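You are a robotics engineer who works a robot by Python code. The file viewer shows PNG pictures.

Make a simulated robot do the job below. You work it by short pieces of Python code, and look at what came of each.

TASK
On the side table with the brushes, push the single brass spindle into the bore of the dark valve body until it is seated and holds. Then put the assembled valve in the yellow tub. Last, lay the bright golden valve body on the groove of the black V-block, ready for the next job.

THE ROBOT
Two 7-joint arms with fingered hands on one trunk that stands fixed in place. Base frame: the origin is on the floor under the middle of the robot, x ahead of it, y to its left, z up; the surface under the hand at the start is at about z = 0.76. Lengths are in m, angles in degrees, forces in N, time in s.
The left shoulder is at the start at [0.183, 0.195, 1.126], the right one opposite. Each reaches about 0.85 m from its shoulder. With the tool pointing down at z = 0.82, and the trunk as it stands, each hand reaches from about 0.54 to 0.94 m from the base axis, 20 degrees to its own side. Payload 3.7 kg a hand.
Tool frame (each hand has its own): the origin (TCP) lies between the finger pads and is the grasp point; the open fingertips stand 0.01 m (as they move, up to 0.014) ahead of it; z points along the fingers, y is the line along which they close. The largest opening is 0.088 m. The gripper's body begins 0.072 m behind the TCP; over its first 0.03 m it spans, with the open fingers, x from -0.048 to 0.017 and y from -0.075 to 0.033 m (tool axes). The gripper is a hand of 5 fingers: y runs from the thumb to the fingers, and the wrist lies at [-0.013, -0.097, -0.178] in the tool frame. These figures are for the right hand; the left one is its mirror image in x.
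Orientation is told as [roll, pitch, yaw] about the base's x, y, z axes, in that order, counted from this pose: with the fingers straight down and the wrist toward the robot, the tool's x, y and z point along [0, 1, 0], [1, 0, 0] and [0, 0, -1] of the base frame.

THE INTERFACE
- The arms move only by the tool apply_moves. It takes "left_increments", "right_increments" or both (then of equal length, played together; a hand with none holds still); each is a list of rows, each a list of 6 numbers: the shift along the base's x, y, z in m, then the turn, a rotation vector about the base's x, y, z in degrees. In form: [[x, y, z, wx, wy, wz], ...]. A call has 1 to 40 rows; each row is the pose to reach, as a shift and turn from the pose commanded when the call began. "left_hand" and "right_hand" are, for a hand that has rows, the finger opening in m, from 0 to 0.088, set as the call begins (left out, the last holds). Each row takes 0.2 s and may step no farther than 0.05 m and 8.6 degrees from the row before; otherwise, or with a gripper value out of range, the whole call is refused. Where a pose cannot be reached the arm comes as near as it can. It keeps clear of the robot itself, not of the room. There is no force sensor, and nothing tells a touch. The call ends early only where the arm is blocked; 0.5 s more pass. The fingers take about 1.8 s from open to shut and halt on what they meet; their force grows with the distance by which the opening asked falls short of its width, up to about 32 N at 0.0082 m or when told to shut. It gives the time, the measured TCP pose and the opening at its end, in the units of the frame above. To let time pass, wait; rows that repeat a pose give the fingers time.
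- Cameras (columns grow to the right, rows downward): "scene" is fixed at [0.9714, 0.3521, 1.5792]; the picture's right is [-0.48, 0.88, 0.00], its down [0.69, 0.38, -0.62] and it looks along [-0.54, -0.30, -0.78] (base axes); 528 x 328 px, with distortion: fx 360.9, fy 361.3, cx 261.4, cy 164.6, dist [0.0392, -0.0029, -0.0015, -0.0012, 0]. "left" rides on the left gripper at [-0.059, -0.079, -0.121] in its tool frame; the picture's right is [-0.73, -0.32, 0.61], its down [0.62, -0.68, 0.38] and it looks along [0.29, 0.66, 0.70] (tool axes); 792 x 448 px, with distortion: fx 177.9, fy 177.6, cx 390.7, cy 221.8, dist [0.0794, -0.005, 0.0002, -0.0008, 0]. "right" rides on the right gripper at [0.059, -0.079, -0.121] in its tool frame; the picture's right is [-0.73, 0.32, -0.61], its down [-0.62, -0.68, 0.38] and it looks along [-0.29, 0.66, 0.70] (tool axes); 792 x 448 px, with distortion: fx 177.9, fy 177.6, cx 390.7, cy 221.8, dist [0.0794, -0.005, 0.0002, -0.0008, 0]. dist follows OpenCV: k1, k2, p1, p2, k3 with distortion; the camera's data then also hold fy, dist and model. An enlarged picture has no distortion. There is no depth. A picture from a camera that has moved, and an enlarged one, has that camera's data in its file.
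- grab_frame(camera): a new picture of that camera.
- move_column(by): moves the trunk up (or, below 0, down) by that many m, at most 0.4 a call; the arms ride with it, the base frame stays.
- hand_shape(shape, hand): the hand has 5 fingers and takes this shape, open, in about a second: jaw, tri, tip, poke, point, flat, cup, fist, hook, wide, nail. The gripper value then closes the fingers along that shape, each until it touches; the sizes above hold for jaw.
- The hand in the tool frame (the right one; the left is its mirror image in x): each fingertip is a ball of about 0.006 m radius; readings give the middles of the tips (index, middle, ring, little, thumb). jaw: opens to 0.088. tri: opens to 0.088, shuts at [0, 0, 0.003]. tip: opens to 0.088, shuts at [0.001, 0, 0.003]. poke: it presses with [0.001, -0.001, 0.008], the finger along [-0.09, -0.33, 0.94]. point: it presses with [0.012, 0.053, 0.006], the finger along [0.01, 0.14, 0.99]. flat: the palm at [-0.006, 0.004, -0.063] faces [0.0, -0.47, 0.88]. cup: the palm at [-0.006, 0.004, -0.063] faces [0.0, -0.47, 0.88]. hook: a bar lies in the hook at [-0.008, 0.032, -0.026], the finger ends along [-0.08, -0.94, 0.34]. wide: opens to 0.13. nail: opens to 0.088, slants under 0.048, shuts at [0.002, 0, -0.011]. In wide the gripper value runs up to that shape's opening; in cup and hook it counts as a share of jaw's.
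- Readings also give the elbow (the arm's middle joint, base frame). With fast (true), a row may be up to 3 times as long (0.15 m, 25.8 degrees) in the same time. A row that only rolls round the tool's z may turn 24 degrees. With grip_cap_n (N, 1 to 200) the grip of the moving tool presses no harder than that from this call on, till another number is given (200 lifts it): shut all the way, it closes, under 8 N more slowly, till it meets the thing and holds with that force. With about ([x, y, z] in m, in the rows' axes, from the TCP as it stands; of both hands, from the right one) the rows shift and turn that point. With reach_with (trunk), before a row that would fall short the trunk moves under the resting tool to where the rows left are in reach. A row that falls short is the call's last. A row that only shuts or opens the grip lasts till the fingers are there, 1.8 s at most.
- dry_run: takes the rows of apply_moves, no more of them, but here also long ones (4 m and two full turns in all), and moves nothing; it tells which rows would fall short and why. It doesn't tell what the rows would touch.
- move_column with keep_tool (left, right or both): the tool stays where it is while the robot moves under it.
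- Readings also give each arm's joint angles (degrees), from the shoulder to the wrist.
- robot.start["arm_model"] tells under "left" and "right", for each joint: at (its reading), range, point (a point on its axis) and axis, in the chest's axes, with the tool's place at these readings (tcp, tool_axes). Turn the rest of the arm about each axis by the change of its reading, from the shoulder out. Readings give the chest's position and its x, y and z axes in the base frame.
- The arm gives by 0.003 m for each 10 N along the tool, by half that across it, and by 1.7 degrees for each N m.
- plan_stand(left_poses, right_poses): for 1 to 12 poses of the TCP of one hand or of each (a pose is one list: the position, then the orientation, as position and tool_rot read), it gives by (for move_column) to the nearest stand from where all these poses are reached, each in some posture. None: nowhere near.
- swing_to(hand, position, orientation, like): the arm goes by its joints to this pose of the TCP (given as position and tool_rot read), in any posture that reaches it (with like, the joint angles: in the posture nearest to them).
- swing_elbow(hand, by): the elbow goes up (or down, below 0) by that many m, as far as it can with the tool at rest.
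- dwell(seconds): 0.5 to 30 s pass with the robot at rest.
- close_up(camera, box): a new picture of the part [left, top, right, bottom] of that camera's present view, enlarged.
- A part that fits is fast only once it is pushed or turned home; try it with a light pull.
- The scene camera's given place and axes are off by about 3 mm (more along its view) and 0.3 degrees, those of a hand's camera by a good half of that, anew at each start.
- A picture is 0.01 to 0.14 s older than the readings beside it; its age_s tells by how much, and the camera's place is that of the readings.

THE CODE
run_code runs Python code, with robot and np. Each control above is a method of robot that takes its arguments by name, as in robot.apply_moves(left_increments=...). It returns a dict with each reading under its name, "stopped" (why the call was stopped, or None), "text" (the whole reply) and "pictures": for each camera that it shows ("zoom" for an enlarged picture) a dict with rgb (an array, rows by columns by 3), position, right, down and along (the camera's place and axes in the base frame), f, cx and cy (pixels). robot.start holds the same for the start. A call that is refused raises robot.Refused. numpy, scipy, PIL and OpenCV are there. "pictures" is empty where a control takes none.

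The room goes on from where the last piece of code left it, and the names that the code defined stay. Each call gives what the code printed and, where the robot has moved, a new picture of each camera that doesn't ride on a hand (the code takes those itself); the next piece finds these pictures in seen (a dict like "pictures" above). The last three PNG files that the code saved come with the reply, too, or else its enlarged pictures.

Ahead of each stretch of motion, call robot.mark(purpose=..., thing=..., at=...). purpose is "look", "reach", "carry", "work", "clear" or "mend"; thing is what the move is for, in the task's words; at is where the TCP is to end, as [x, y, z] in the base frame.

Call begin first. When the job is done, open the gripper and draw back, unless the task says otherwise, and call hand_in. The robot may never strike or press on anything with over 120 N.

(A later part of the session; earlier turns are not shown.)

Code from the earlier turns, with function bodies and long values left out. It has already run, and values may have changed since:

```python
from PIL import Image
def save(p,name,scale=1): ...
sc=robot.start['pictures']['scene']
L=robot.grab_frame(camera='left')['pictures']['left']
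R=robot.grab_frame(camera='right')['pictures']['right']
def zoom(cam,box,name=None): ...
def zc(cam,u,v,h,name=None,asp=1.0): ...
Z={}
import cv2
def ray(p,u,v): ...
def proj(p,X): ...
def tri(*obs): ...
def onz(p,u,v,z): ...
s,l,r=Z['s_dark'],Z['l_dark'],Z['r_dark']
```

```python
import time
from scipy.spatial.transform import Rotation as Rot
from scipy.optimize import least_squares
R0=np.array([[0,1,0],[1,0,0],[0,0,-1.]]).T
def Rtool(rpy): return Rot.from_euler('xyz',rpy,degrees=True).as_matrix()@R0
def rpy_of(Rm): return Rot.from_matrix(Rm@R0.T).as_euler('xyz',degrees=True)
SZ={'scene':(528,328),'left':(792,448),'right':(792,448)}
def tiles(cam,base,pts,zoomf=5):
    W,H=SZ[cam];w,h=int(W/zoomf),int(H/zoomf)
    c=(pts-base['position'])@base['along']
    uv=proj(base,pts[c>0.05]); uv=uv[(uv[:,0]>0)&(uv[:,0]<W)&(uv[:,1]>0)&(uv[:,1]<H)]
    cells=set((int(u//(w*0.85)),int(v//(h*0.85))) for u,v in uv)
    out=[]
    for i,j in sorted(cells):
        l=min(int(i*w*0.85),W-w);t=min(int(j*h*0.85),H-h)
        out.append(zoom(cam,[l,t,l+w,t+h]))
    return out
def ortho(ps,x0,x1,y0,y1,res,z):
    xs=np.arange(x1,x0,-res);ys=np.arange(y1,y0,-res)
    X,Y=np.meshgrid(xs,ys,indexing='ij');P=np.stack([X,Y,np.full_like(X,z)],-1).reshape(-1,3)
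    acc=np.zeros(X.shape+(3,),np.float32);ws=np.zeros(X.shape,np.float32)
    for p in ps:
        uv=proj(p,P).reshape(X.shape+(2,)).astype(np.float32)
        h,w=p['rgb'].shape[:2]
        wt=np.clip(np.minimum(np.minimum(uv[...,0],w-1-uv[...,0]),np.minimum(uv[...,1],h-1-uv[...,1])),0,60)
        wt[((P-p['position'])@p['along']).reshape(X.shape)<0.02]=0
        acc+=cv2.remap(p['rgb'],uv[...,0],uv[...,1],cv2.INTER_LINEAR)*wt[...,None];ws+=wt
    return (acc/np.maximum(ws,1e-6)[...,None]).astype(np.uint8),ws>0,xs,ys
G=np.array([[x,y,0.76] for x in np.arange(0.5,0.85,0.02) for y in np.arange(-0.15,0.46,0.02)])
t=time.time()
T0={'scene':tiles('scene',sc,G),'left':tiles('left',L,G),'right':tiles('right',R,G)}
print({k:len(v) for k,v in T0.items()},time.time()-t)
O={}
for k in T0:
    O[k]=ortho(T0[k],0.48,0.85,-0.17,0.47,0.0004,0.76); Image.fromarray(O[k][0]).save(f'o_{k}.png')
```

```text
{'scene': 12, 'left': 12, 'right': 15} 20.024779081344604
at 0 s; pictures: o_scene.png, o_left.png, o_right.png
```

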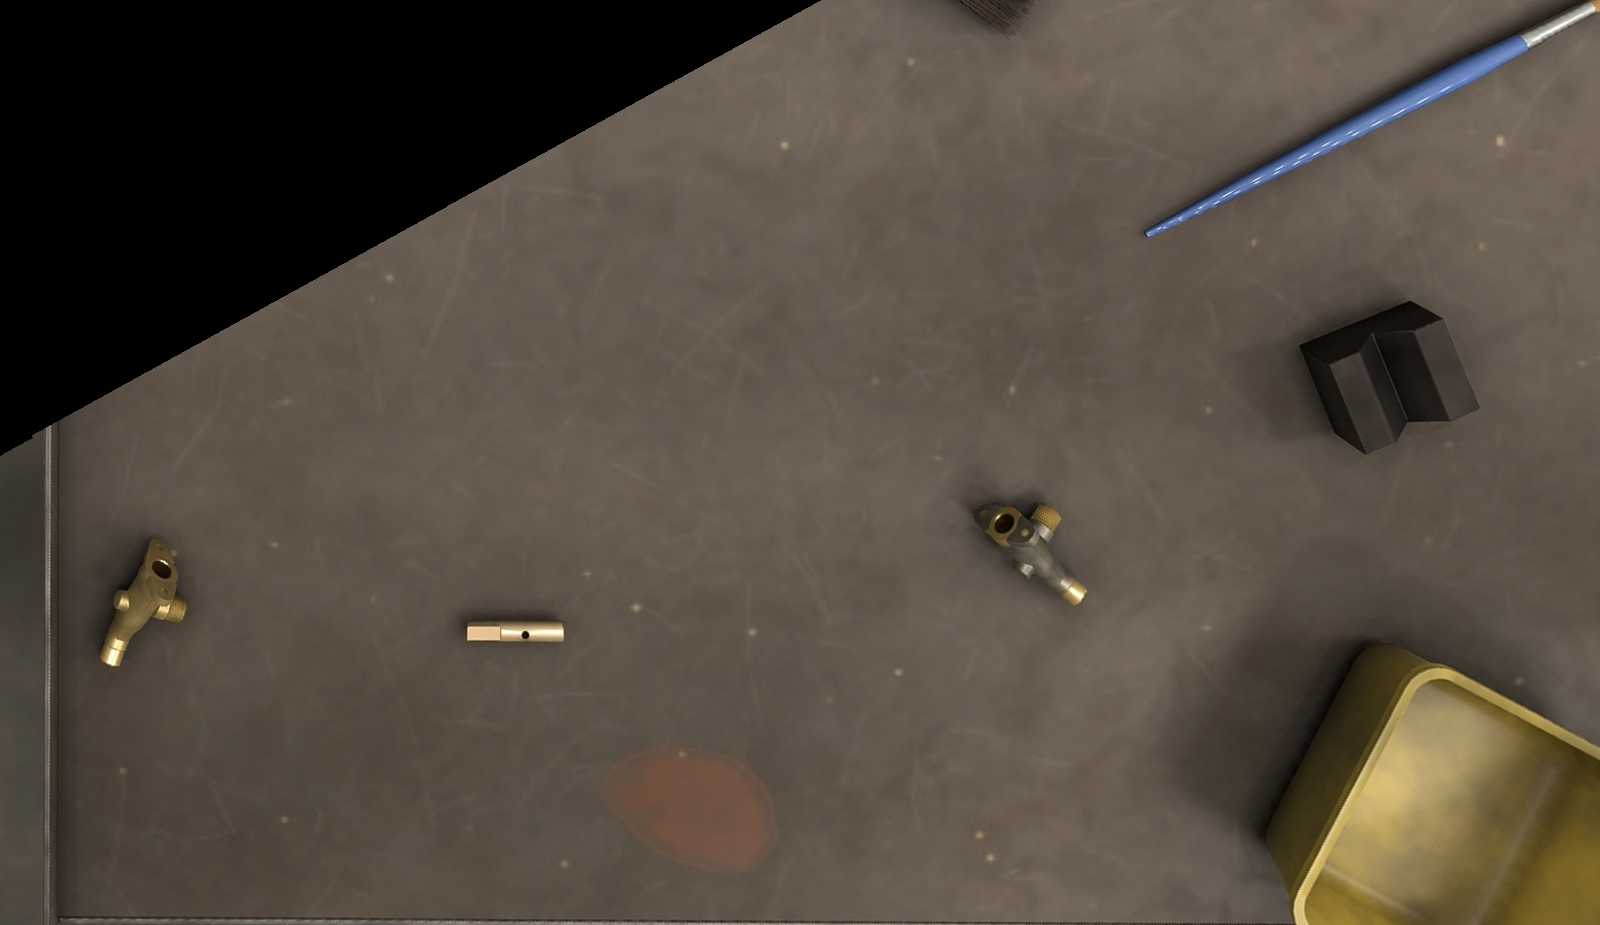

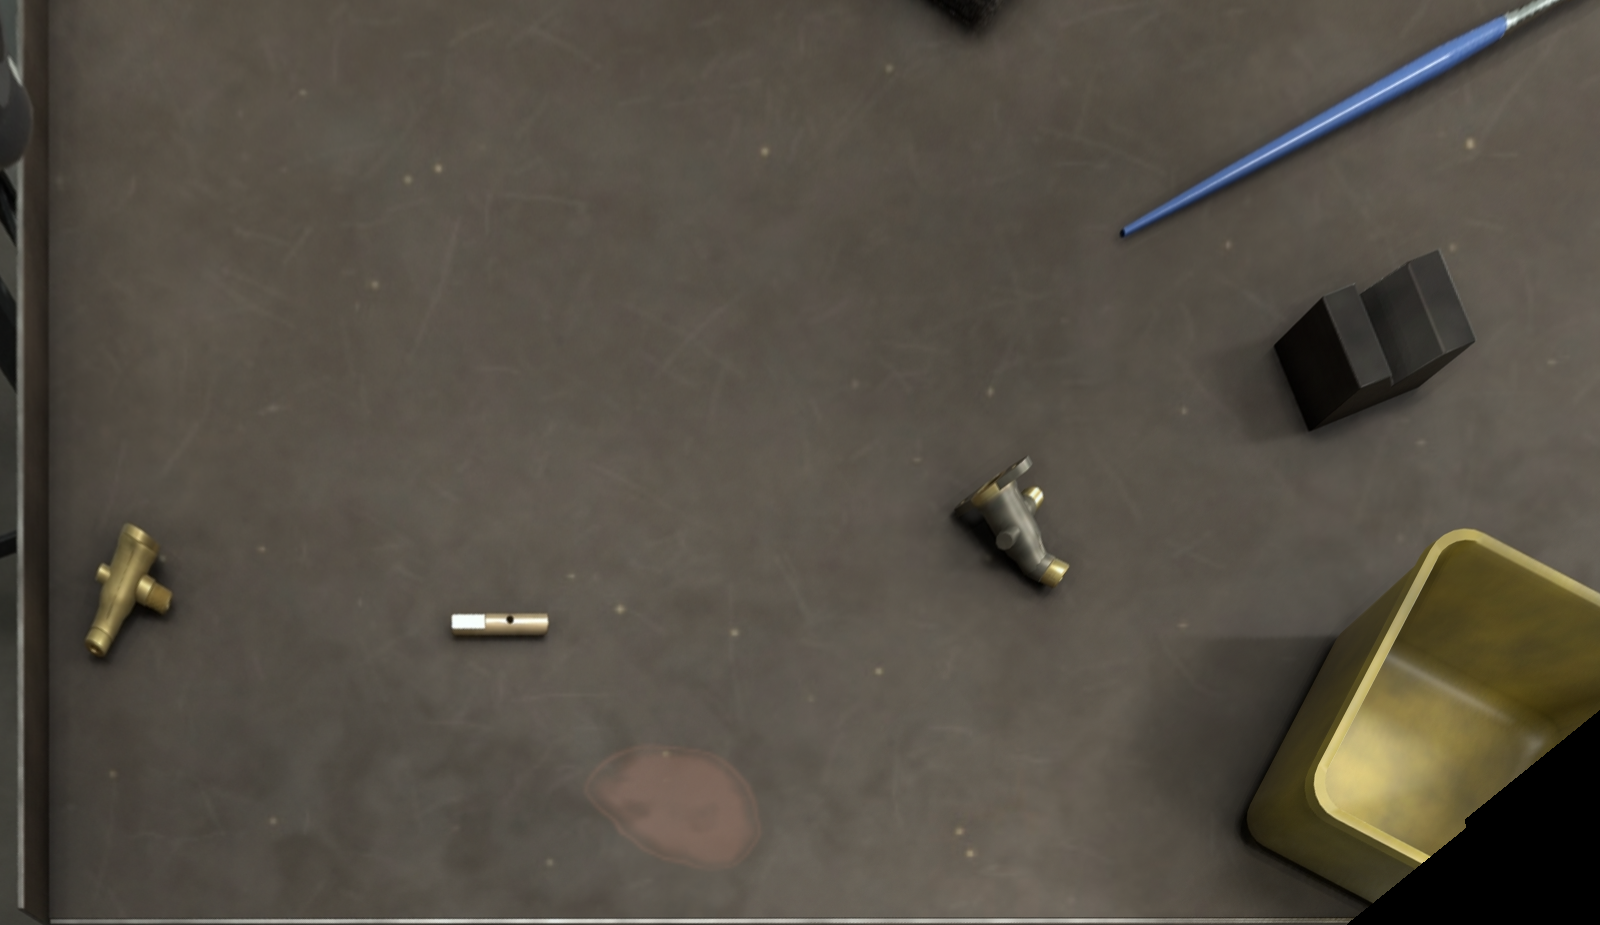

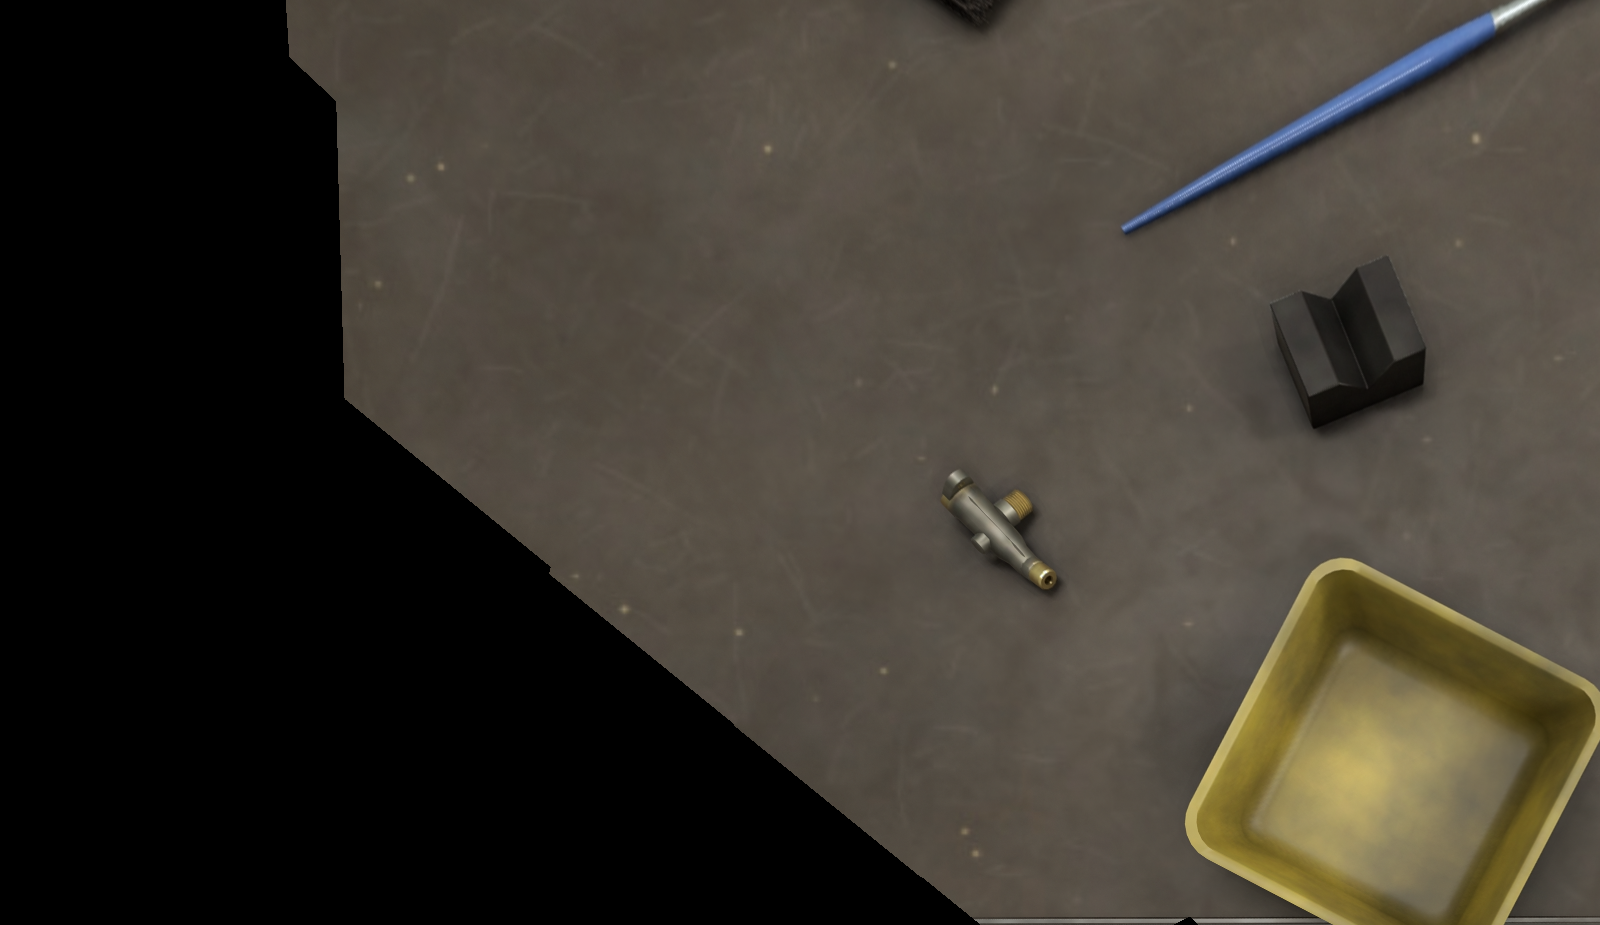

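```python
spotsL=[(889,68),(764,151),(438,168),(408,179),(375,285),(1469,143),(1228,244),(990,392),(1184,410),(855,384),(620,609),(734,632),(878,671),(959,831),(970,853),(550,862),(273,820),(112,774),(262,549),(571,576),(1183,625),(1421,442),(916,459),(1551,362)]
def hp(im,s1=1.5,s2=8):
    g=im.astype(np.float32).mean(2); return cv2.GaussianBlur(g,(0,0),s1)-cv2.GaussianBlur(g,(0,0),s2)
def peak(H,u,v,r):
    u=int(round(u));v=int(round(v))
    if u-r-2<0 or v-r-2<0 or u+r+2>=H.shape[1] or v+r+2>=H.shape[0]: return None
    w=H[v-r:v+r+1,u-r:u+r+1];i,j=np.unravel_index(w.argmax(),w.shape)
    if i in(0,2*r) or j in (0,2*r): return None
    i+=v-r;j+=u-r
    du=0.5*(H[i,j-1]-H[i,j+1])/(H[i,j-1]-2*H[i,j]+H[i,j+1]);dv=0.5*(H[i-1,j]-H[i+1,j])/(H[i-1,j]-2*H[i,j]+H[i+1,j])
    return j+du,i+dv,H[i,j]
def camR(p):
    M=np.stack([p['right'],p['down'],p['along']],1);U,_,Vt=np.linalg.svd(M);return U@Vt
views=[];SP={}
for k in ['left','right','scene']:
    H=hp(O[k][0],2,8);p=T0[k][0];obs={}
    for n,(u,v) in enumerate(spotsL):
        if k=='scene': u2,v2=u+10+u/1500*19+ (0 if v>500 else 2),v+(v-650)/90
        elif k=='right': u2,v2=u+4,v-2
        else: u2,v2=u,v
        pk=peak(H,u2,v2,7)
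        if pk is None or pk[2]<3 or not O[k][1][int(v2)-15:int(v2)+15,int(u2)-15:int(u2)+15].all(): continue
        X=np.array([0.85-0.0004*pk[1],0.47-0.0004*pk[0],0.76])
        if k=='left': SP[n]=X[:2].copy()
        c=camR(p).T@(X-p['position']);obs[n]=c/np.linalg.norm(c)
    views.append(dict(cam=k,pos=np.array(p['position']),R=camR(p),obs=obs));print(k,len(obs))
CAL={k:np.zeros(6) for k in SZ};ZT=0.76
def corr_pose(pos,Rm,c): return pos+Rm@c[:3],Rm@Rot.from_rotvec(c[3:]).as_matrix()
def BA(verbose=True):
    global ZT
    ids=sorted(SP);cams=['scene','left','right'];nv=len(views)
    def unpack(x): return {k:x[6*i:6*i+6] for i,k in enumerate(cams)},x[18],x[19:19+6*nv].reshape(nv,6),dict(zip(ids,x[19+6*nv:].reshape(-1,2)))
    def f(x,detail=False):
        C,z,E,S=unpack(x);r=[];det=[]
        for v,e in zip(views,E):
            pos,Rm=corr_pose(v['pos'],v['R'],C[v['cam']]+e)
            ns=[n for n in v['obs'] if n in S]
            P=np.array([[*S[n],z] for n in ns]);D=np.array([v['obs'][n] for n in ns])@Rm.T
            Q=pos+D*((z-pos[2])/D[:,2])[:,None]
            rr=(Q-P)[:,:2];r.append(rr.ravel()/0.00015);det.append(np.sqrt((rr**2).mean())*1000)
            s=(1e-6,1e-6) if v['cam']=='scene' else (0.00015,np.radians(0.03))
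            r.append(e/np.repeat(s,3))
        for k in cams:
            m=1 if k=='scene' else 0.55
            r.append(C[k]/(m*np.array([0.002,0.002,0.004,*[np.radians(0.25)]*3])))
        r.append([(z-0.76)/0.005])
        return det if detail else np.concatenate(r)
    x0=np.concatenate([*[CAL[k] for k in cams],[ZT],np.zeros(6*nv),np.array([SP[n] for n in ids]).ravel()])
    sol=least_squares(f,x0,loss='soft_l1',f_scale=2,x_scale=1e-3)
    C,ZT,E,S=unpack(sol.x);CAL.update(C);SP.update(S)
    for v,e in zip(views,E): v['e']=e
    if verbose:
        cov=np.linalg.inv(sol.jac.T@sol.jac);sd=np.sqrt(np.diag(cov))
        for i,k in enumerate(cams): print(k,CAL[k][:3]*1000,np.degrees(CAL[k][3:]),'sd',(sd[6*i:6*i+3]*1000).round(2))
        print('ZT',ZT,sd[18],'rms',np.round(f(sol.x,True),3))
BA()
def cal(p,cam):
    q=dict(p);pos,Rm=corr_pose(np.array(p['position']),camR(p),CAL[cam])
    q['position']=pos;q['right'],q['down'],q['along']=Rm.T;return q
```

```text
left 24
right 19
scene 22
scene [2.7531 1.1032 3.7617] [-0.249   0.0686 -0.3008] sd [1.36 1.45 2.46]
left [-0.3724 -0.4225 -1.2654] [ 0.0194 -0.0256  0.0259] sd [0.93 0.94 1.27]
right [0.3632 0.3669 1.1237] [-0.1017 -0.0728  0.1493] sd [0.95 0.92 1.37]
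ZT 0.758298522030654 0.0017793679802564969 rms [0.025 0.025 0.035]
at 0 s; pictures: none, as the robot has not moved
```

```python
def measure():
    s,l=cal(Z['s_sp'],'scene'),cal(Z['l_sp'],'left')
    for n,a,b in [('hole',(507,301),(412.5,216)),('f1',(593,327),(383,257)),('f2',(574,363),(367,239)),('f3',(696,378),(332,293)),('f4',(677,416),(316,277))]:
        print(n,*tri((s,a[0]/2,a[1]/2),(l,*b)))
    zc_=ZT+0.0038
    for n,uv in [('round end sil1',(402/2,227/2)),('sil2',(375/2,282/2)),('flat end sil',(669/2,431/2))]: print(n,onz(s,*uv,zc_))
    for n,uv in [('l round end sil1',(470,165)),('sil2',(490,191)),('flat end sil',(340,302))]: print(n,onz(l,*uv,zc_))
    s,l,r=cal(Z['s_dark'],'scene'),cal(Z['l_dark'],'left'),cal(Z['r_dark2'],'right')
    print('boss',*tri((s,611/2,297/2),(l,386,240),(r,268,203)))
    print('bore',*tri((s,570/2,444/2),(l,298,222)))
    print('tip',*tri((r,380,397),(l,517,203)))
    print('ear hole up',*tri((s,527/2,390/2),(l,309,188)))
    print('ear hole low',*tri((s,611/2,498/2),(l,285,261)))
    print('port end',*tri((s,420/2,408/2),(l,371,181),(r,535,220)))
    s,r,l=cal(Z['s_v'],'scene'),cal(Z['r_v'],'right'),cal(Z['l_v'],'left')
    for n,a,b in [('c1',(650,423),(311,79)),('c2',(722,180),(262,245)),('c3',(385,143),(515,326)),('c4',(303,386),(549,169)),('g1',(492,441),(416,152)),('g2',(569,203),(376,308)),('e1',(557,414),(377,103)),('e2',(397,395),(490,147))]:
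        print(n,*tri((s,a[0]/2,a[1]/2),(r,*b)))
measure()
Z['l_dark2']=zc('left',556,145,14,'a.png',1.77)
Z['s_dark2']=zc('scene',224,229,12,'b.png');save(Z['s_dark2'],'b.png',2)
Z['l_gold2']=zc('left',423,252,13,'c.png')
```

```text
hole [0.5999 0.2664 0.7651] [0.0945 0.0945]
f1 [0.5972 0.2762 0.7634] [0.1268 0.1268]
f2 [0.6025 0.2762 0.7639] [0.1377 0.1377]
f3 [0.5972 0.289  0.7637] [0.3506 0.3506]
f4 [0.6025 0.2892 0.7636] [0.1875 0.1875]
round end sil1 [0.5961 0.2515 0.7621]
sil2 [0.6039 0.2517 0.7621]
flat end sil [0.6039 0.2892 0.7621]
l round end sil1 [0.6032 0.2508 0.7621]
sil2 [0.5957 0.2516 0.7621]
flat end sil [0.5953 0.2886 0.7621]
boss [0.6278 0.0731 0.7705] [0.3188 0.3548 0.1929]
bore [0.6482 0.0804 0.7735] [0.3315 0.3315]
tip [0.6161 0.0479 0.7654] [0.136 0.136]
ear hole up [0.6486 0.0758 0.783 ] [0.1061 0.1061]
ear hole low [0.6475 0.0851 0.7626] [0.0167 0.0167]
port end [0.6494 0.0579 0.7642] [1.1565 0.8774 0.5659]
c1 [ 0.7135 -0.0417  0.7819] [0.3708 0.3708]
c2 [ 0.6792 -0.0562  0.7815] [0.3157 0.3157]
c3 [ 0.6972 -0.0997  0.7821] [0.2205 0.2205]
c4 [ 0.7316 -0.0855  0.7818] [0.2822 0.2822]
g1 [ 0.7224 -0.0639  0.7709] [0.2361 0.2361]
g2 [ 0.6885 -0.0778  0.771 ] [0.3659 0.3659]
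e1 [ 0.7184 -0.0532  0.7819] [0.2704 0.2704]
e2 [ 0.7266 -0.0739  0.7818] [0.5364 0.5364]
at 0 s; pictures: a.png, b.png, c.png
```

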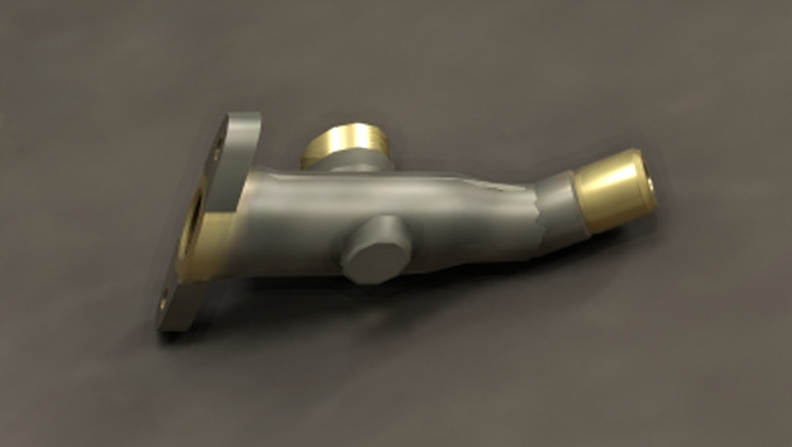

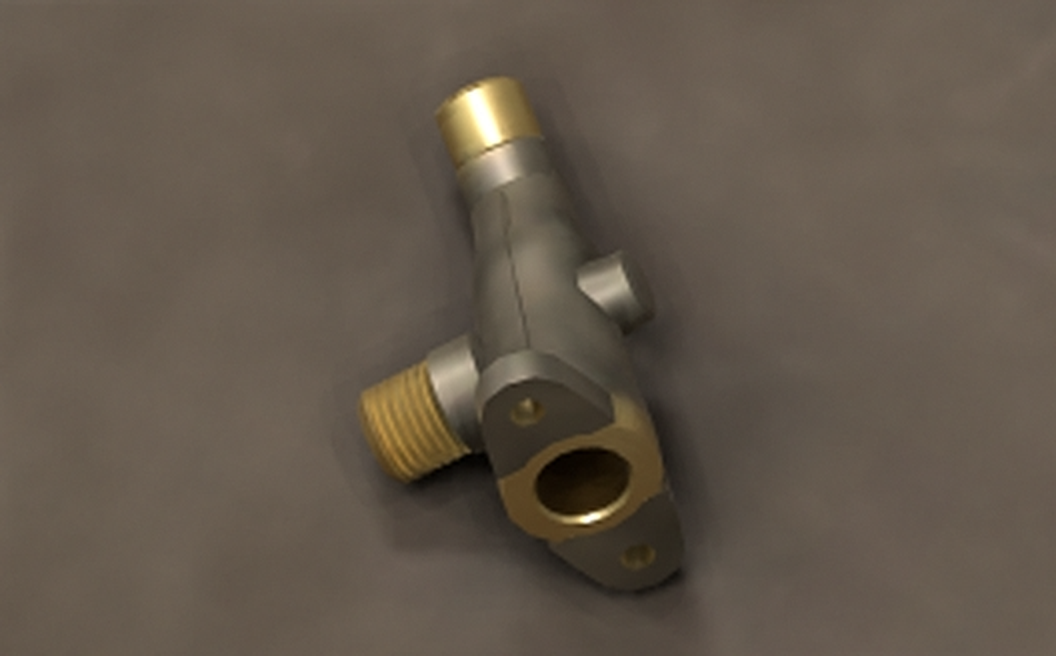

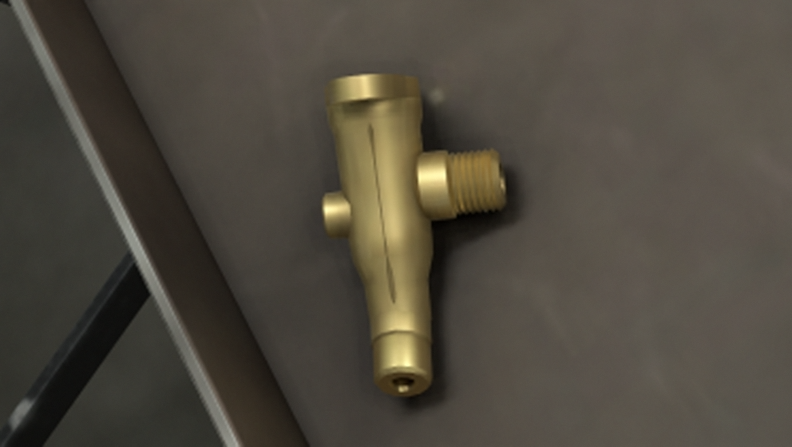

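```python
def unit(v): v=np.array(v,float);return v/np.linalg.norm(v)
def plane_n(p,a,b): return unit(np.cross(ray(p,*a)[1],ray(p,*b)[1]))
s,l,r=cal(Z['s_dark2'],'scene'),cal(Z['l_dark2'],'left'),cal(Z['r_dark2'],'right')
ns=[plane_n(s,(583/2,486/2),(512/2,200/2)),plane_n(l,(240,225),(440,222)),plane_n(r,(364,130),(364,260))]
a=np.linalg.svd(np.array(ns))[2][-1];a*=np.sign(a[0]);print(a,np.array(ns)@a,np.degrees(np.arctan2(a[1],a[0])),np.degrees(np.arcsin(a[2])))
eu,_=tri((s,527/2,409/2),(l,217,148));el,_=tri((s,637/2,556/2),(l,164,299));bc,_=tri((s,583/2,487/2),(l,192,223))
print(eu,el,bc,(eu+el)/2,np.linalg.norm(eu-el),unit(eu-el)@a)
e=unit(eu-el);e=unit(e-a*(e@a));p_=np.cross(a,e)
Rb=np.stack([a,np.cross(e,a),e],1);ob=(eu+el)/2
print(Rb)
for n,X in [('boss',tri((s,635/2,286/2),(l,373,263),(r,268,203))[0]),('tip',tri((r,380,397),(l,650,183))[0]),('port',tri((s,378/2,437/2),(r,533,220))[0]),('bend',tri((s,508/2,195/2),(l,540,222),(r,366,335))[0])]:
    print(n,X,Rb.T@(X-ob)*1000)
def circ(c,n,rad,N=32):
    n=unit(n);u=unit(np.cross(n,[0.3,0.5,0.8]));v=np.cross(n,u);t=np.linspace(0,2*np.pi,N+1)
    return np.array(c)+rad*(np.outer(np.cos(t),u)+np.outer(np.sin(t),v))
def overlay(p,curves,name,scale=2,col=(0,255,255)):
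    im=np.array(Image.fromarray(p['rgb']).resize((p['rgb'].shape[1]*scale,p['rgb'].shape[0]*scale),Image.LANCZOS))
    for c in curves:
        uv=(np.atleast_2d(proj(p,c))+0.5)*scale-0.5
        if np.abs(uv).max()<1e5: cv2.polylines(im,[np.round(uv*16).astype(np.int32)],False,col,1,cv2.LINE_AA,4)
    if name: Image.fromarray(im).save(name)
    return im
def body_curves(o,Rb):
    cs=[circ([0,0,0],[1,0,0],4.6),circ([0,0,0],[1,0,0],8),circ([0,0,11.2],[1,0,0],1.3),circ([0,0,-11.2],[1,0,0],1.3),circ([-10,0,0],[1,0,0],7.2),circ([-25,0,0],[1,0,0],7),circ([-36,0,0],[1,0,0],5),np.array([[10,0,0],[-36,0,0]])]
    return [o+c@Rb.T/1000 for c in cs]
for p,n in [(s,'a.png'),(l,'b.png'),(r,'c.png')]: overlay(p,body_curves(ob,Rb),n)
```

```text
[0.697  0.6622 0.2753] [-0.0128  0.0002  0.0127] 43.53403140698856 15.980274932792584
[0.6487 0.0759 0.7833] [0.648  0.0853 0.763 ] [0.6485 0.0805 0.773 ] [0.6483 0.0806 0.7732] 0.02241807874100249 -0.007488866848425383
[[ 0.697  -0.7163  0.0351]
 [ 0.6622  0.624  -0.415 ]
 [ 0.2753  0.3125  0.9092]]
boss [0.628  0.0732 0.7701] [-19.8998   9.0479  -0.4258]
tip [0.6161 0.048  0.7651] [-46.2497   0.2161   5.1049]
port [0.6495 0.0582 0.7629] [-16.8316 -18.0301   0.0137]
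bend [0.6227 0.0559 0.7631] [-37.0011  -0.1713   0.1503]
at 0 s; pictures: a.png, b.png, c.png
```

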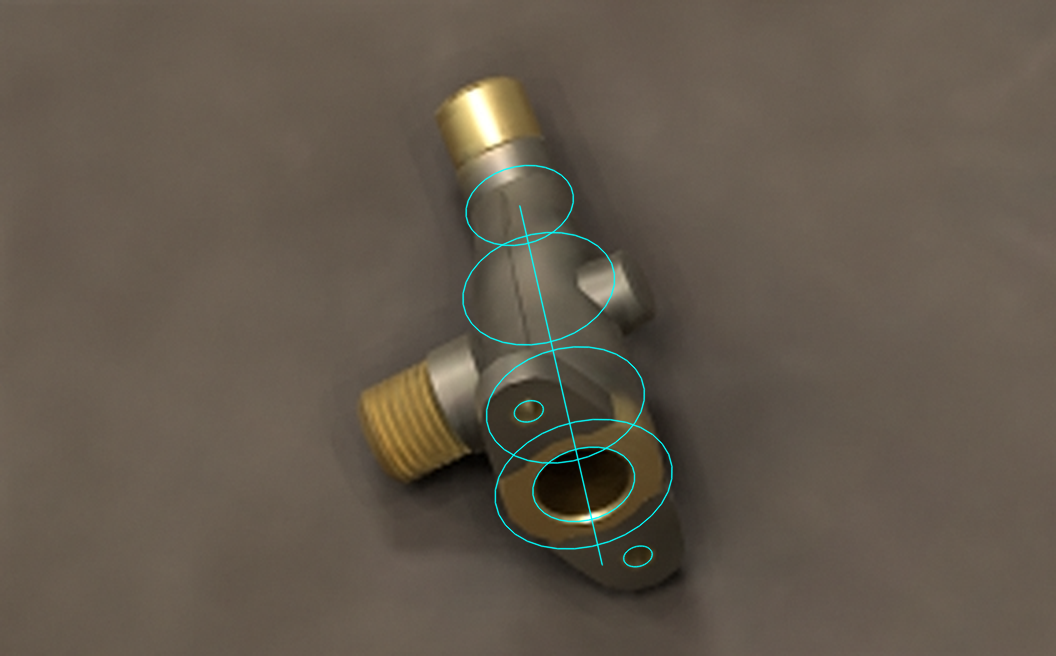

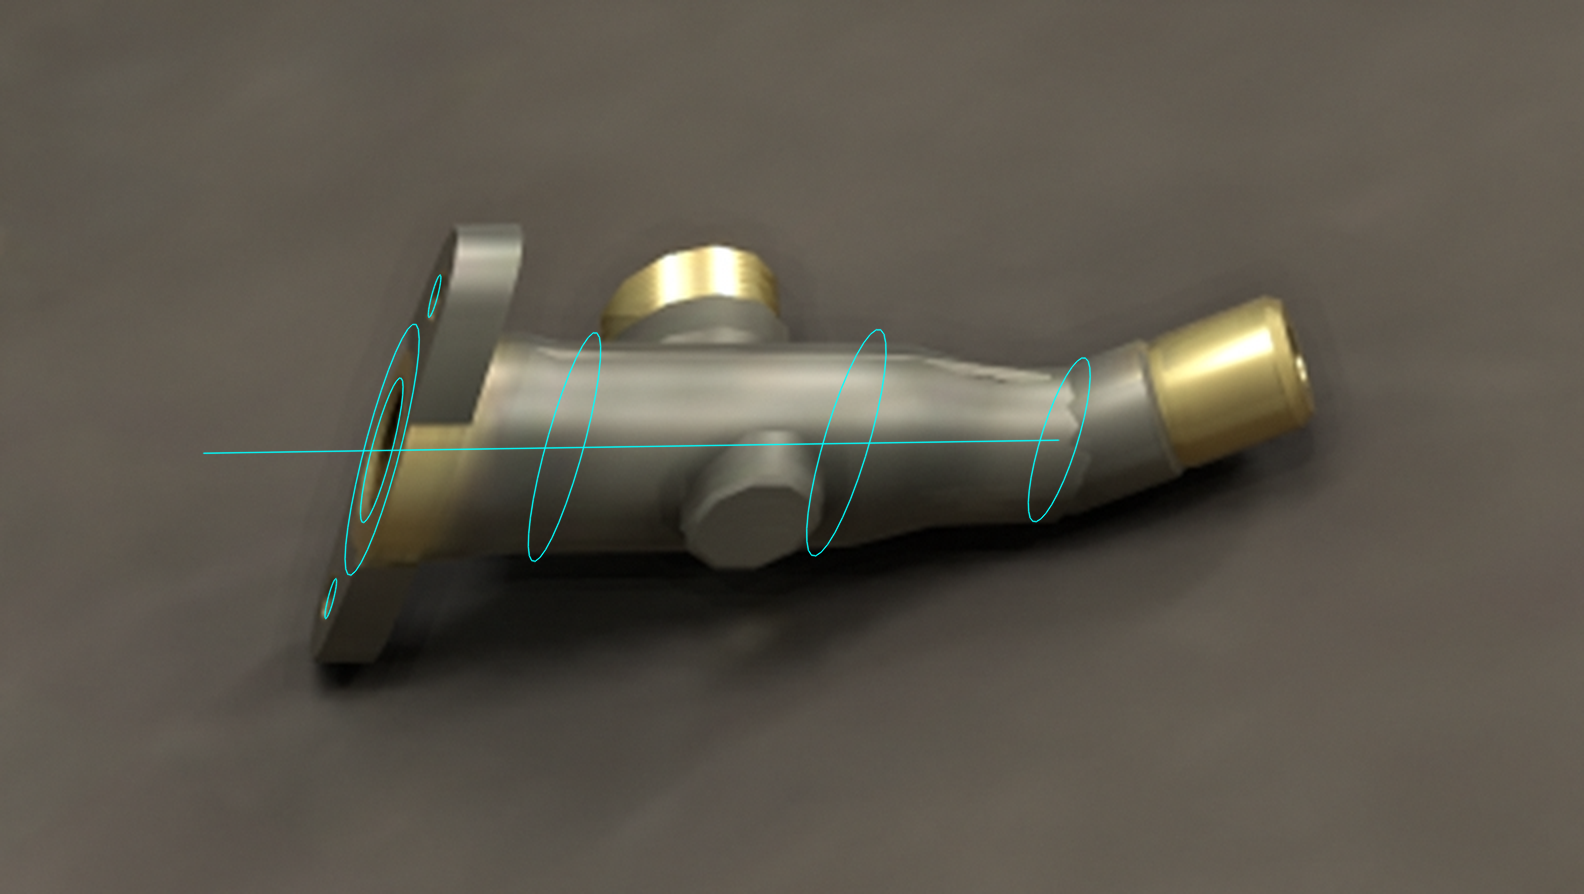

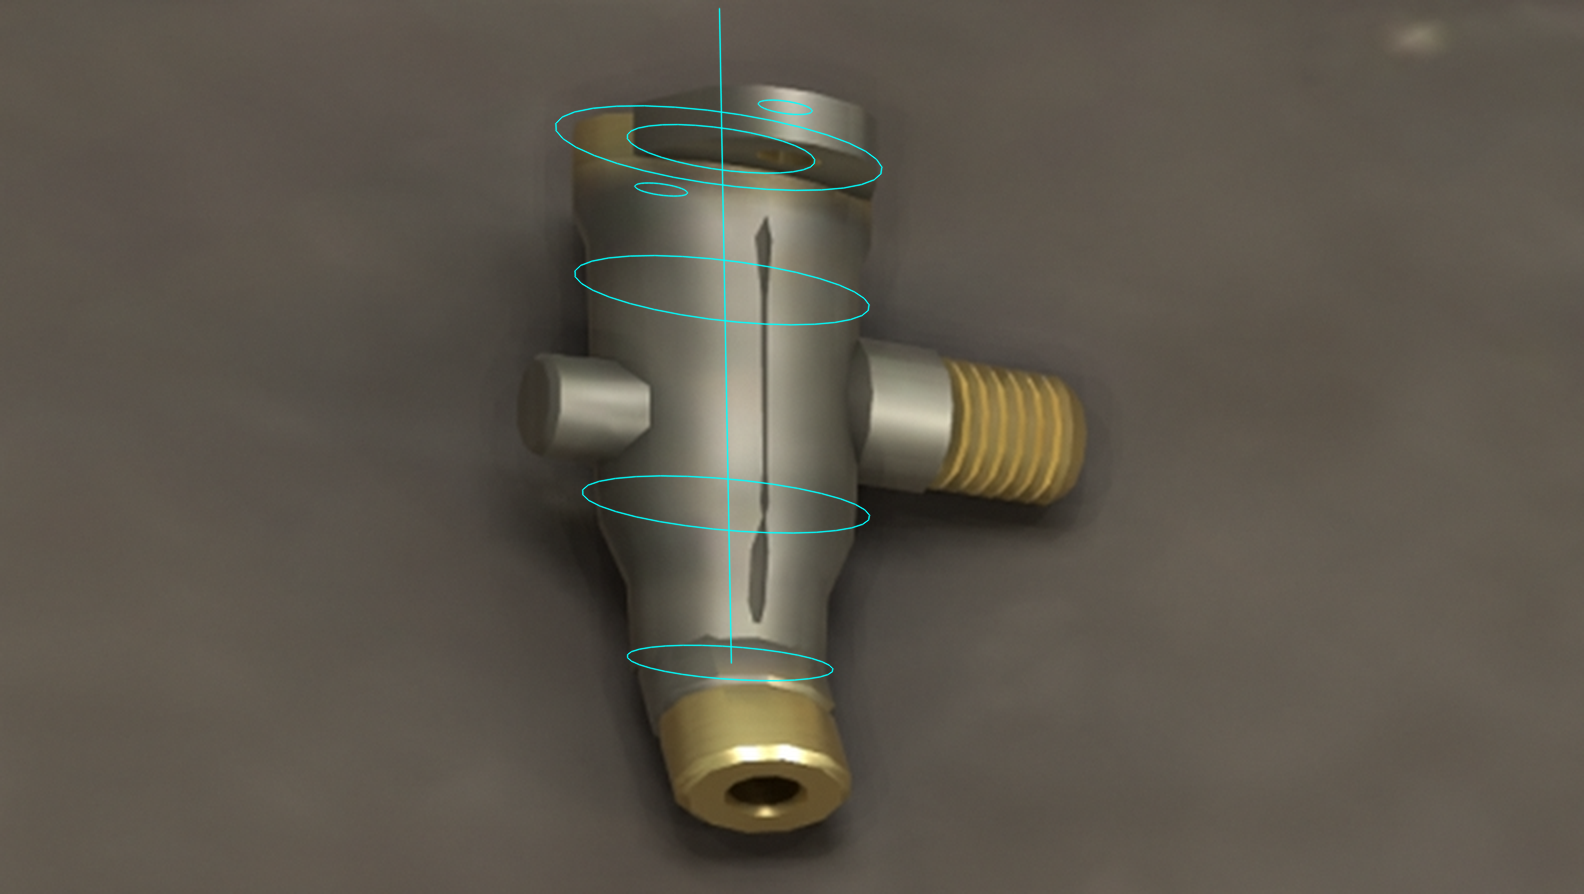

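```python
st=robot.start
CMD={'left':[np.array(st['left_position']),Rtool(st['left_tool_rot'])],'right':[np.array(st['right_position']),Rtool(st['right_tool_rot'])]}
def inc(hand,P,Rm): return [*(np.array(P)-CMD[hand][0]),*np.degrees(Rot.from_matrix(Rm@CMD[hand][1].T).as_rotvec())]
def dry(left=None,right=None):
    kw={}
    if left: kw['left_increments']=[inc('left',*w) for w in left]
    if right: kw['right_increments']=[inc('right',*w) for w in right]
    try: r=robot.dry_run(**kw);print(r['text']);return r
    except robot.Refused as e: print('refused',e)
def RR(ax,deg): return Rot.from_rotvec(unit(ax)*np.radians(deg)).as_matrix()
Rg=Rtool([0,0,-46.5]);Rg=RR(Rg[:,1],-8)@Rg
print(Rg,rpy_of(Rg))
Pg=ob+Rb@[-0.033,0,0]+[0,0,0.005];print(Pg)
Ps=np.array([0.5998,0.284,0.76]);Rs=Rtool([0,0,0])
r=dry(left=[(Ps+[0,0,0.06],Rs),(Ps,Rs)],right=[(Pg+[0,0,0.06],Rg),(Pg,Rg)])
print({k:v for k,v in r.items() if k!='text'})
```

```text
[[ 0.7183  0.6884 -0.101 ]
 [ 0.6817 -0.7254 -0.0958]
 [-0.1392 -0.     -0.9903]] [ -8.    0.  -46.5]
[0.6253 0.0587 0.7691]
every row is in reach
left fingertips at the last pose, as now bent (base frame): [[0.649, 0.279, 0.758], [0.65, 0.293, 0.757], [0.65, 0.307, 0.76], [0.648, 0.32, 0.776], [0.55, 0.284, 0.759]]
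right fingertips at the last pose, as now bent (base frame): [[0.662, 0.026, 0.767], [0.653, 0.015, 0.768], [0.643, 0.006, 0.773], [0.634, 0.0, 0.79], [0.59, 0.094, 0.769]]
{'stopped': None, 'every row is in reach': '', 'left fingertips at the last pose, as now bent (base frame)': [[0.649, 0.279, 0.758], [0.65, 0.293, 0.757], [0.65, 0.307, 0.76], [0.648, 0.32, 0.776], [0.55, 0.284, 0.759]], 'right fingertips at the last pose, as now bent (base frame)': [[0.662, 0.026, 0.767], [0.653, 0.015, 0.768], [0.643, 0.006, 0.773], [0.634, 0.0, 0.79], [0.59, 0.094, 0.769]], 'pictures': {}}
at 0 s; pictures: scene
```

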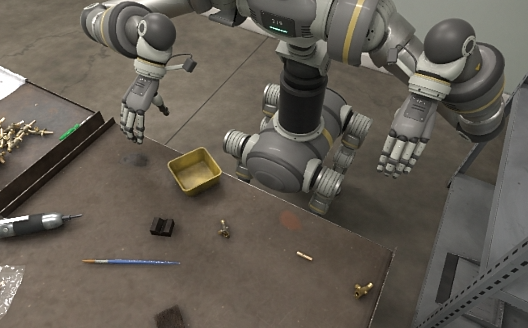

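```python
def dry(left=None,right=None,short=True):
    kw={}
    if left: kw['left_increments']=[inc('left',*w) for w in left]
    if right: kw['right_increments']=[inc('right',*w) for w in right]
    try:
        r=robot.dry_run(**kw);print('\n'.join(t for t in r['text'].split('\n') if 'fingertips' not in t or not short));return r
    except robot.Refused as e: print('refused',e)
tilt=10
Rg=Rtool([tilt,0,-46.5])
def asm(F,az,el,pr,pl,gap):
    u=np.array([np.cos(np.radians(el))*np.cos(np.radians(az)),np.cos(np.radians(el))*np.sin(np.radians(az)),np.sin(np.radians(el))])
    B=Rtool([el,0,az-90])  # tool x = u
    Rr=RR(u,pr)@B; Rr=RR(Rr[:,1],tilt-16)@Rr
    Rl=RR(u,pl)@B
    return (F+u*gap+Rl[:,2]*0.008,Rl),(F-u*0.033,Rr)
for F in [(0.60,0.10,0.86),(0.62,0.12,0.88)]:
  for az,el,pr,pl in [(90,10,0,-60),(75,10,0,-60),(90,10,-60,0),(90,10,0,-45),(90,10,0,-30),(90,10,-10,-70)]:
    l0,r0=asm(np.array(F),az,el,pr,pl,0.04);l1,r1=asm(np.array(F),az,el,pr,pl,0.006)
    print(F,az,el,pr,pl,rpy_of(l0[1]).round(),rpy_of(r0[1]).round())
    dry(left=[(Ps+[0,0,0.06],Rs),(Ps,Rs),(Ps+[0,0,0.06],Rs),l0,l1],right=[(Pg+[0,0,0.06],Rg),(Pg,Rg),(Pg+[0,0,0.06],Rg),r0,r1])
```

```text
(0.6, 0.1, 0.86) 90 10 0 -60 [ 19. -59. -17.] [4. 0. 0.]
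every row is in reach
(0.6, 0.1, 0.86) 75 10 0 -60 [ 19. -59. -32.] [  4.   0. -15.]
every row is in reach
(0.6, 0.1, 0.86) 90 10 -60 0 [10.  0.  0.] [ 13. -59. -17.]
left hand would fall short: row 4, 5 (row 4: the arm would meet the other arm; short by 0.004 m and 0.0 degrees; another posture of the arm reaches the last pose; with reach_with the robot looks for a place from which the rows are in reach)
right hand would fall short: row 4, 5 (row 4: joint 2, 3, 6 at its end (1 is at the shoulder); short by 0.003 m and 5.0 degrees; another posture of the arm reaches the last pose; with reach_with the robot looks for a place from which the rows are in reach)
(0.6, 0.1, 0.86) 90 10 0 -45 [ 14. -44. -10.] [4. 0. 0.]
every row is in reach
(0.6, 0.1, 0.86) 90 10 0 -30 [ 12. -29.  -6.] [4. 0. 0.]
every row is in reach
(0.6, 0.1, 0.86) 90 10 -10 -70 [ 27. -68. -26.] [  4. -10.  -2.]
every row is in reach
(0.62, 0.12, 0.88) 90 10 0 -60 [ 19. -59. -17.] [4. 0. 0.]
every row is in reach
(0.62, 0.12, 0.88) 75 10 0 -60 [ 19. -59. -32.] [  4.   0. -15.]
every row is in reach
(0.62, 0.12, 0.88) 90 10 -60 0 [10.  0.  0.] [ 13. -59. -17.]
every row is in reach
(0.62, 0.12, 0.88) 90 10 0 -45 [ 14. -44. -10.] [4. 0. 0.]
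every row is in reach
(0.62, 0.12, 0.88) 90 10 0 -30 [ 12. -29.  -6.] [4. 0. 0.]
every row is in reach
(0.62, 0.12, 0.88) 90 10 -10 -70 [ 27. -68. -26.] [  4. -10.  -2.]
every row is in reach
at 0 s; pictures: scene
```

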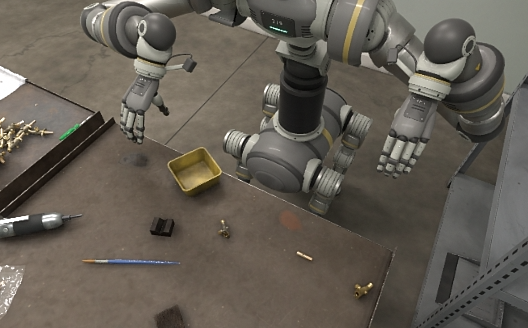

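```python
from scipy.spatial.transform import Slerp
LAST={}
def show(r,tips=False):
    LAST.update({k:v for k,v in r.items() if k not in('pictures','text')})
    print('t',r.get('time_s'),'stopped',r.get('stopped'))
    for h in('left','right'):
        if h+'_position' in r:
            print(h,r[h+'_position'],r[h+'_tool_rot'],'w',r[h+'_grip_width'],'err mm',((np.array(r[h+'_position'])-CMD[h][0])*1000).round(1),'j',r.get(h+'_joint angles'))
            if tips: print('  tips',r.get(h+'_fingertips'))
def bez(pts,t):
    pts=[np.array(p,float) for p in pts]
    while len(pts)>1: pts=[a*(1-t)+b*t for a,b in zip(pts[:-1],pts[1:])]
    return pts[0]
def path(hand,P,Rm,n,via=(),ease=True,rot_span=(0,1),start=None):
    P0,Ra=start if start else CMD[hand]
    sl=Slerp([0,1],Rot.from_matrix([Ra,Rm]));out=[]
    for i in range(1,n+1):
        t=i/n;s=(0.35*t+0.65*t*t*(3-2*t)) if ease else t
        q=np.clip((s-rot_span[0])/(rot_span[1]-rot_span[0]),0,1)
        out.append((bez([P0,*via,P],s),sl(q).as_matrix()))
    return out
def go(left=None,right=None,tips=False,**kw):
    n=max(len(left or []),len(right or []))
    for h,w in(('left',left),('right',right)):
        if w:
            w=list(w)+[w[-1]]*(n-len(w));kw[h+'_increments']=[[float(x) for x in inc(h,*q)] for q in w]
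    r=robot.apply_moves(**kw)
    for h,w in(('left',left),('right',right)):
        if w: CMD[h]=[np.array(w[-1][0]),np.array(w[-1][1])]
    show(r,tips)
    if r['stopped'] or 'short' in r['text']: print(r['text'])
    return r
def hold(hand,n=1): return [(CMD[hand][0].copy(),CMD[hand][1].copy())]*n
preL=Ps+[0,0,0.045];preR=Pg+[0,0,0.045]
robot.mark(purpose='reach',thing='brass spindle and dark valve body',at=[float(x) for x in preL])
r=robot.hand_shape(shape='nail',hand='left');show(r,True)
r=robot.hand_shape(shape='tri',hand='right');show(r,True)
pl=path('left',preL,Rs,12,via=[preL+[-0.01,0.005,0.12]]);pr=path('right',preR,Rg,12,via=[preR+[0,-0.02,0.13]],rot_span=(0,0.95))
dry(pl,pr)
r=go(pl,pr,True,left_hand=0.018,right_hand=0.034)
print(r['text'])
L=robot.grab_frame(camera='left')['pictures']['left']; save(L,'l.png',2)
R=robot.grab_frame(camera='right')['pictures']['right']; save(R,'r.png',2)
```

```text
t 0.9 stopped None
left [0.4612, 0.3532, 1.055] [0.0, 0.1, 0.0] w 0.0871 err mm [0. 0. 0.] j [33.6, 62.6, 38.3, 140.9, 78.5, -111.2, 33.1]
  tips [[-0.0005, 0.0497, 0.0024], [0.0076, -0.0035, -0.0364], [0.0213, -0.0073, -0.0423], [0.0313, -0.007, -0.0471], [-0.0008, -0.0499, 0.001]]
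right [0.5804, -0.1432, 0.9789] [0.0, 0.0, 0.1] w 0.0876 err mm [ 0.  -0.1  0.1] j [93.9, 50.3, -57.7, 134.3, -127.5, 100.1, -110.2]
  tips [[0.0049, 0.0494, 0.0019], [-0.0094, 0.0498, 0.0031], [-0.0235, 0.0498, 0.0008], [-0.0349, 0.0476, -0.0156], [0.0005, -0.0506, 0.0016]]
t 1.8 stopped None
left [0.4612, 0.3532, 1.055] [0.0, 0.1, 0.0] w 0.0877 err mm [0. 0. 0.] j [33.6, 62.6, 38.3, 140.9, 78.5, -111.2, 33.1]
  tips [[-0.0005, 0.0494, 0.0017], [0.008, -0.003, -0.0403], [0.0213, -0.0059, -0.046], [0.0309, -0.0068, -0.0523], [-0.0008, -0.0499, 0.001]]
right [0.5804, -0.1431, 0.9788] [0.0, 0.0, 0.1] w 0.0864 err mm [0. 0. 0.] j [93.9, 50.3, -57.7, 134.3, -127.5, 100.1, -110.2]
  tips [[0.0066, 0.0493, 0.0023], [-0.0075, 0.0504, 0.003], [-0.0207, -0.0058, -0.0422], [-0.0306, -0.0068, -0.0468], [0.0005, -0.0506, 0.0016]]
every row is in reach
t 4.7 stopped None
left [0.6005, 0.2853, 0.8058] [0.0, 0.1, 0.0] w 0.018 err mm [0.7 1.3 0.8] j [37.5, 54.9, -20.2, 121.3, 34.3, -72.4, 38.6]
  tips [[-0.0012, 0.0146, -0.0098], [0.007, -0.0033, -0.0396], [0.0213, -0.0059, -0.046], [0.0309, -0.0068, -0.0523], [-0.0022, -0.0154, -0.0114]]
right [0.624, 0.0578, 0.8137] [9.9, -0.1, -46.5] w 0.0314 err mm [-1.3 -0.9 -0.4] j [104.6, 6.3, -101.0, 95.9, -134.4, 101.9, -38.5]
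  tips [[0.007, 0.0232, 0.0031], [-0.0068, 0.023, 0.0025], [-0.021, -0.006, -0.0469], [-0.0306, -0.0065, -0.0513], [-0.0008, -0.0242, 0.003]]
time_s: 4.7
left_position: [0.6005, 0.2853, 0.8058]
left_tool_rot: [0.0, 0.1, 0.0]
left_grip_width: 0.018
left_shape: nail
left_fingertips: [[-0.0012, 0.0146, -0.0098], [0.007, -0.0033, -0.0396], [0.0213, -0.0059, -0.046], [0.0309, -0.0068, -0.0523], [-0.0022, -0.0154, -0.0114]]
left_joint angles: [37.5, 54.9, -20.2, 121.3, 34.3, -72.4, 38.6]
left_elbow: [0.245, 0.4623, 0.9355]
right_position: [0.624, 0.0578, 0.8137]
right_tool_rot: [9.9, -0.1, -46.5]
right_grip_width: 0.0314
right_shape: tri
right_fingertips: [[0.007, 0.0232, 0.0031], [-0.0068, 0.023, 0.0025], [-0.021, -0.006, -0.0469], [-0.0306, -0.0065, -0.0513], [-0.0008, -0.0242, 0.003]]
right_joint angles: [104.6, 6.3, -101.0, 95.9, -134.4, 101.9, -38.5]
right_elbow: [0.512, -0.2025, 1.0517]
left joints allow a turn about the tool's z of: [210.0, -60.0]
right joints allow a turn about the tool's z of: [270.0, -160.0]
trunk travel left (down, up): [-0.15, 0.265]
chest position: [0.1648, -0.0004, 1.1347]
chest axes: [[0.8939, 0.0, -0.4482], [0.0, 1.0, 0.0], [0.4482, 0.0, 0.8939]]
at 5 s; pictures: scene, l.png, r.png
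```

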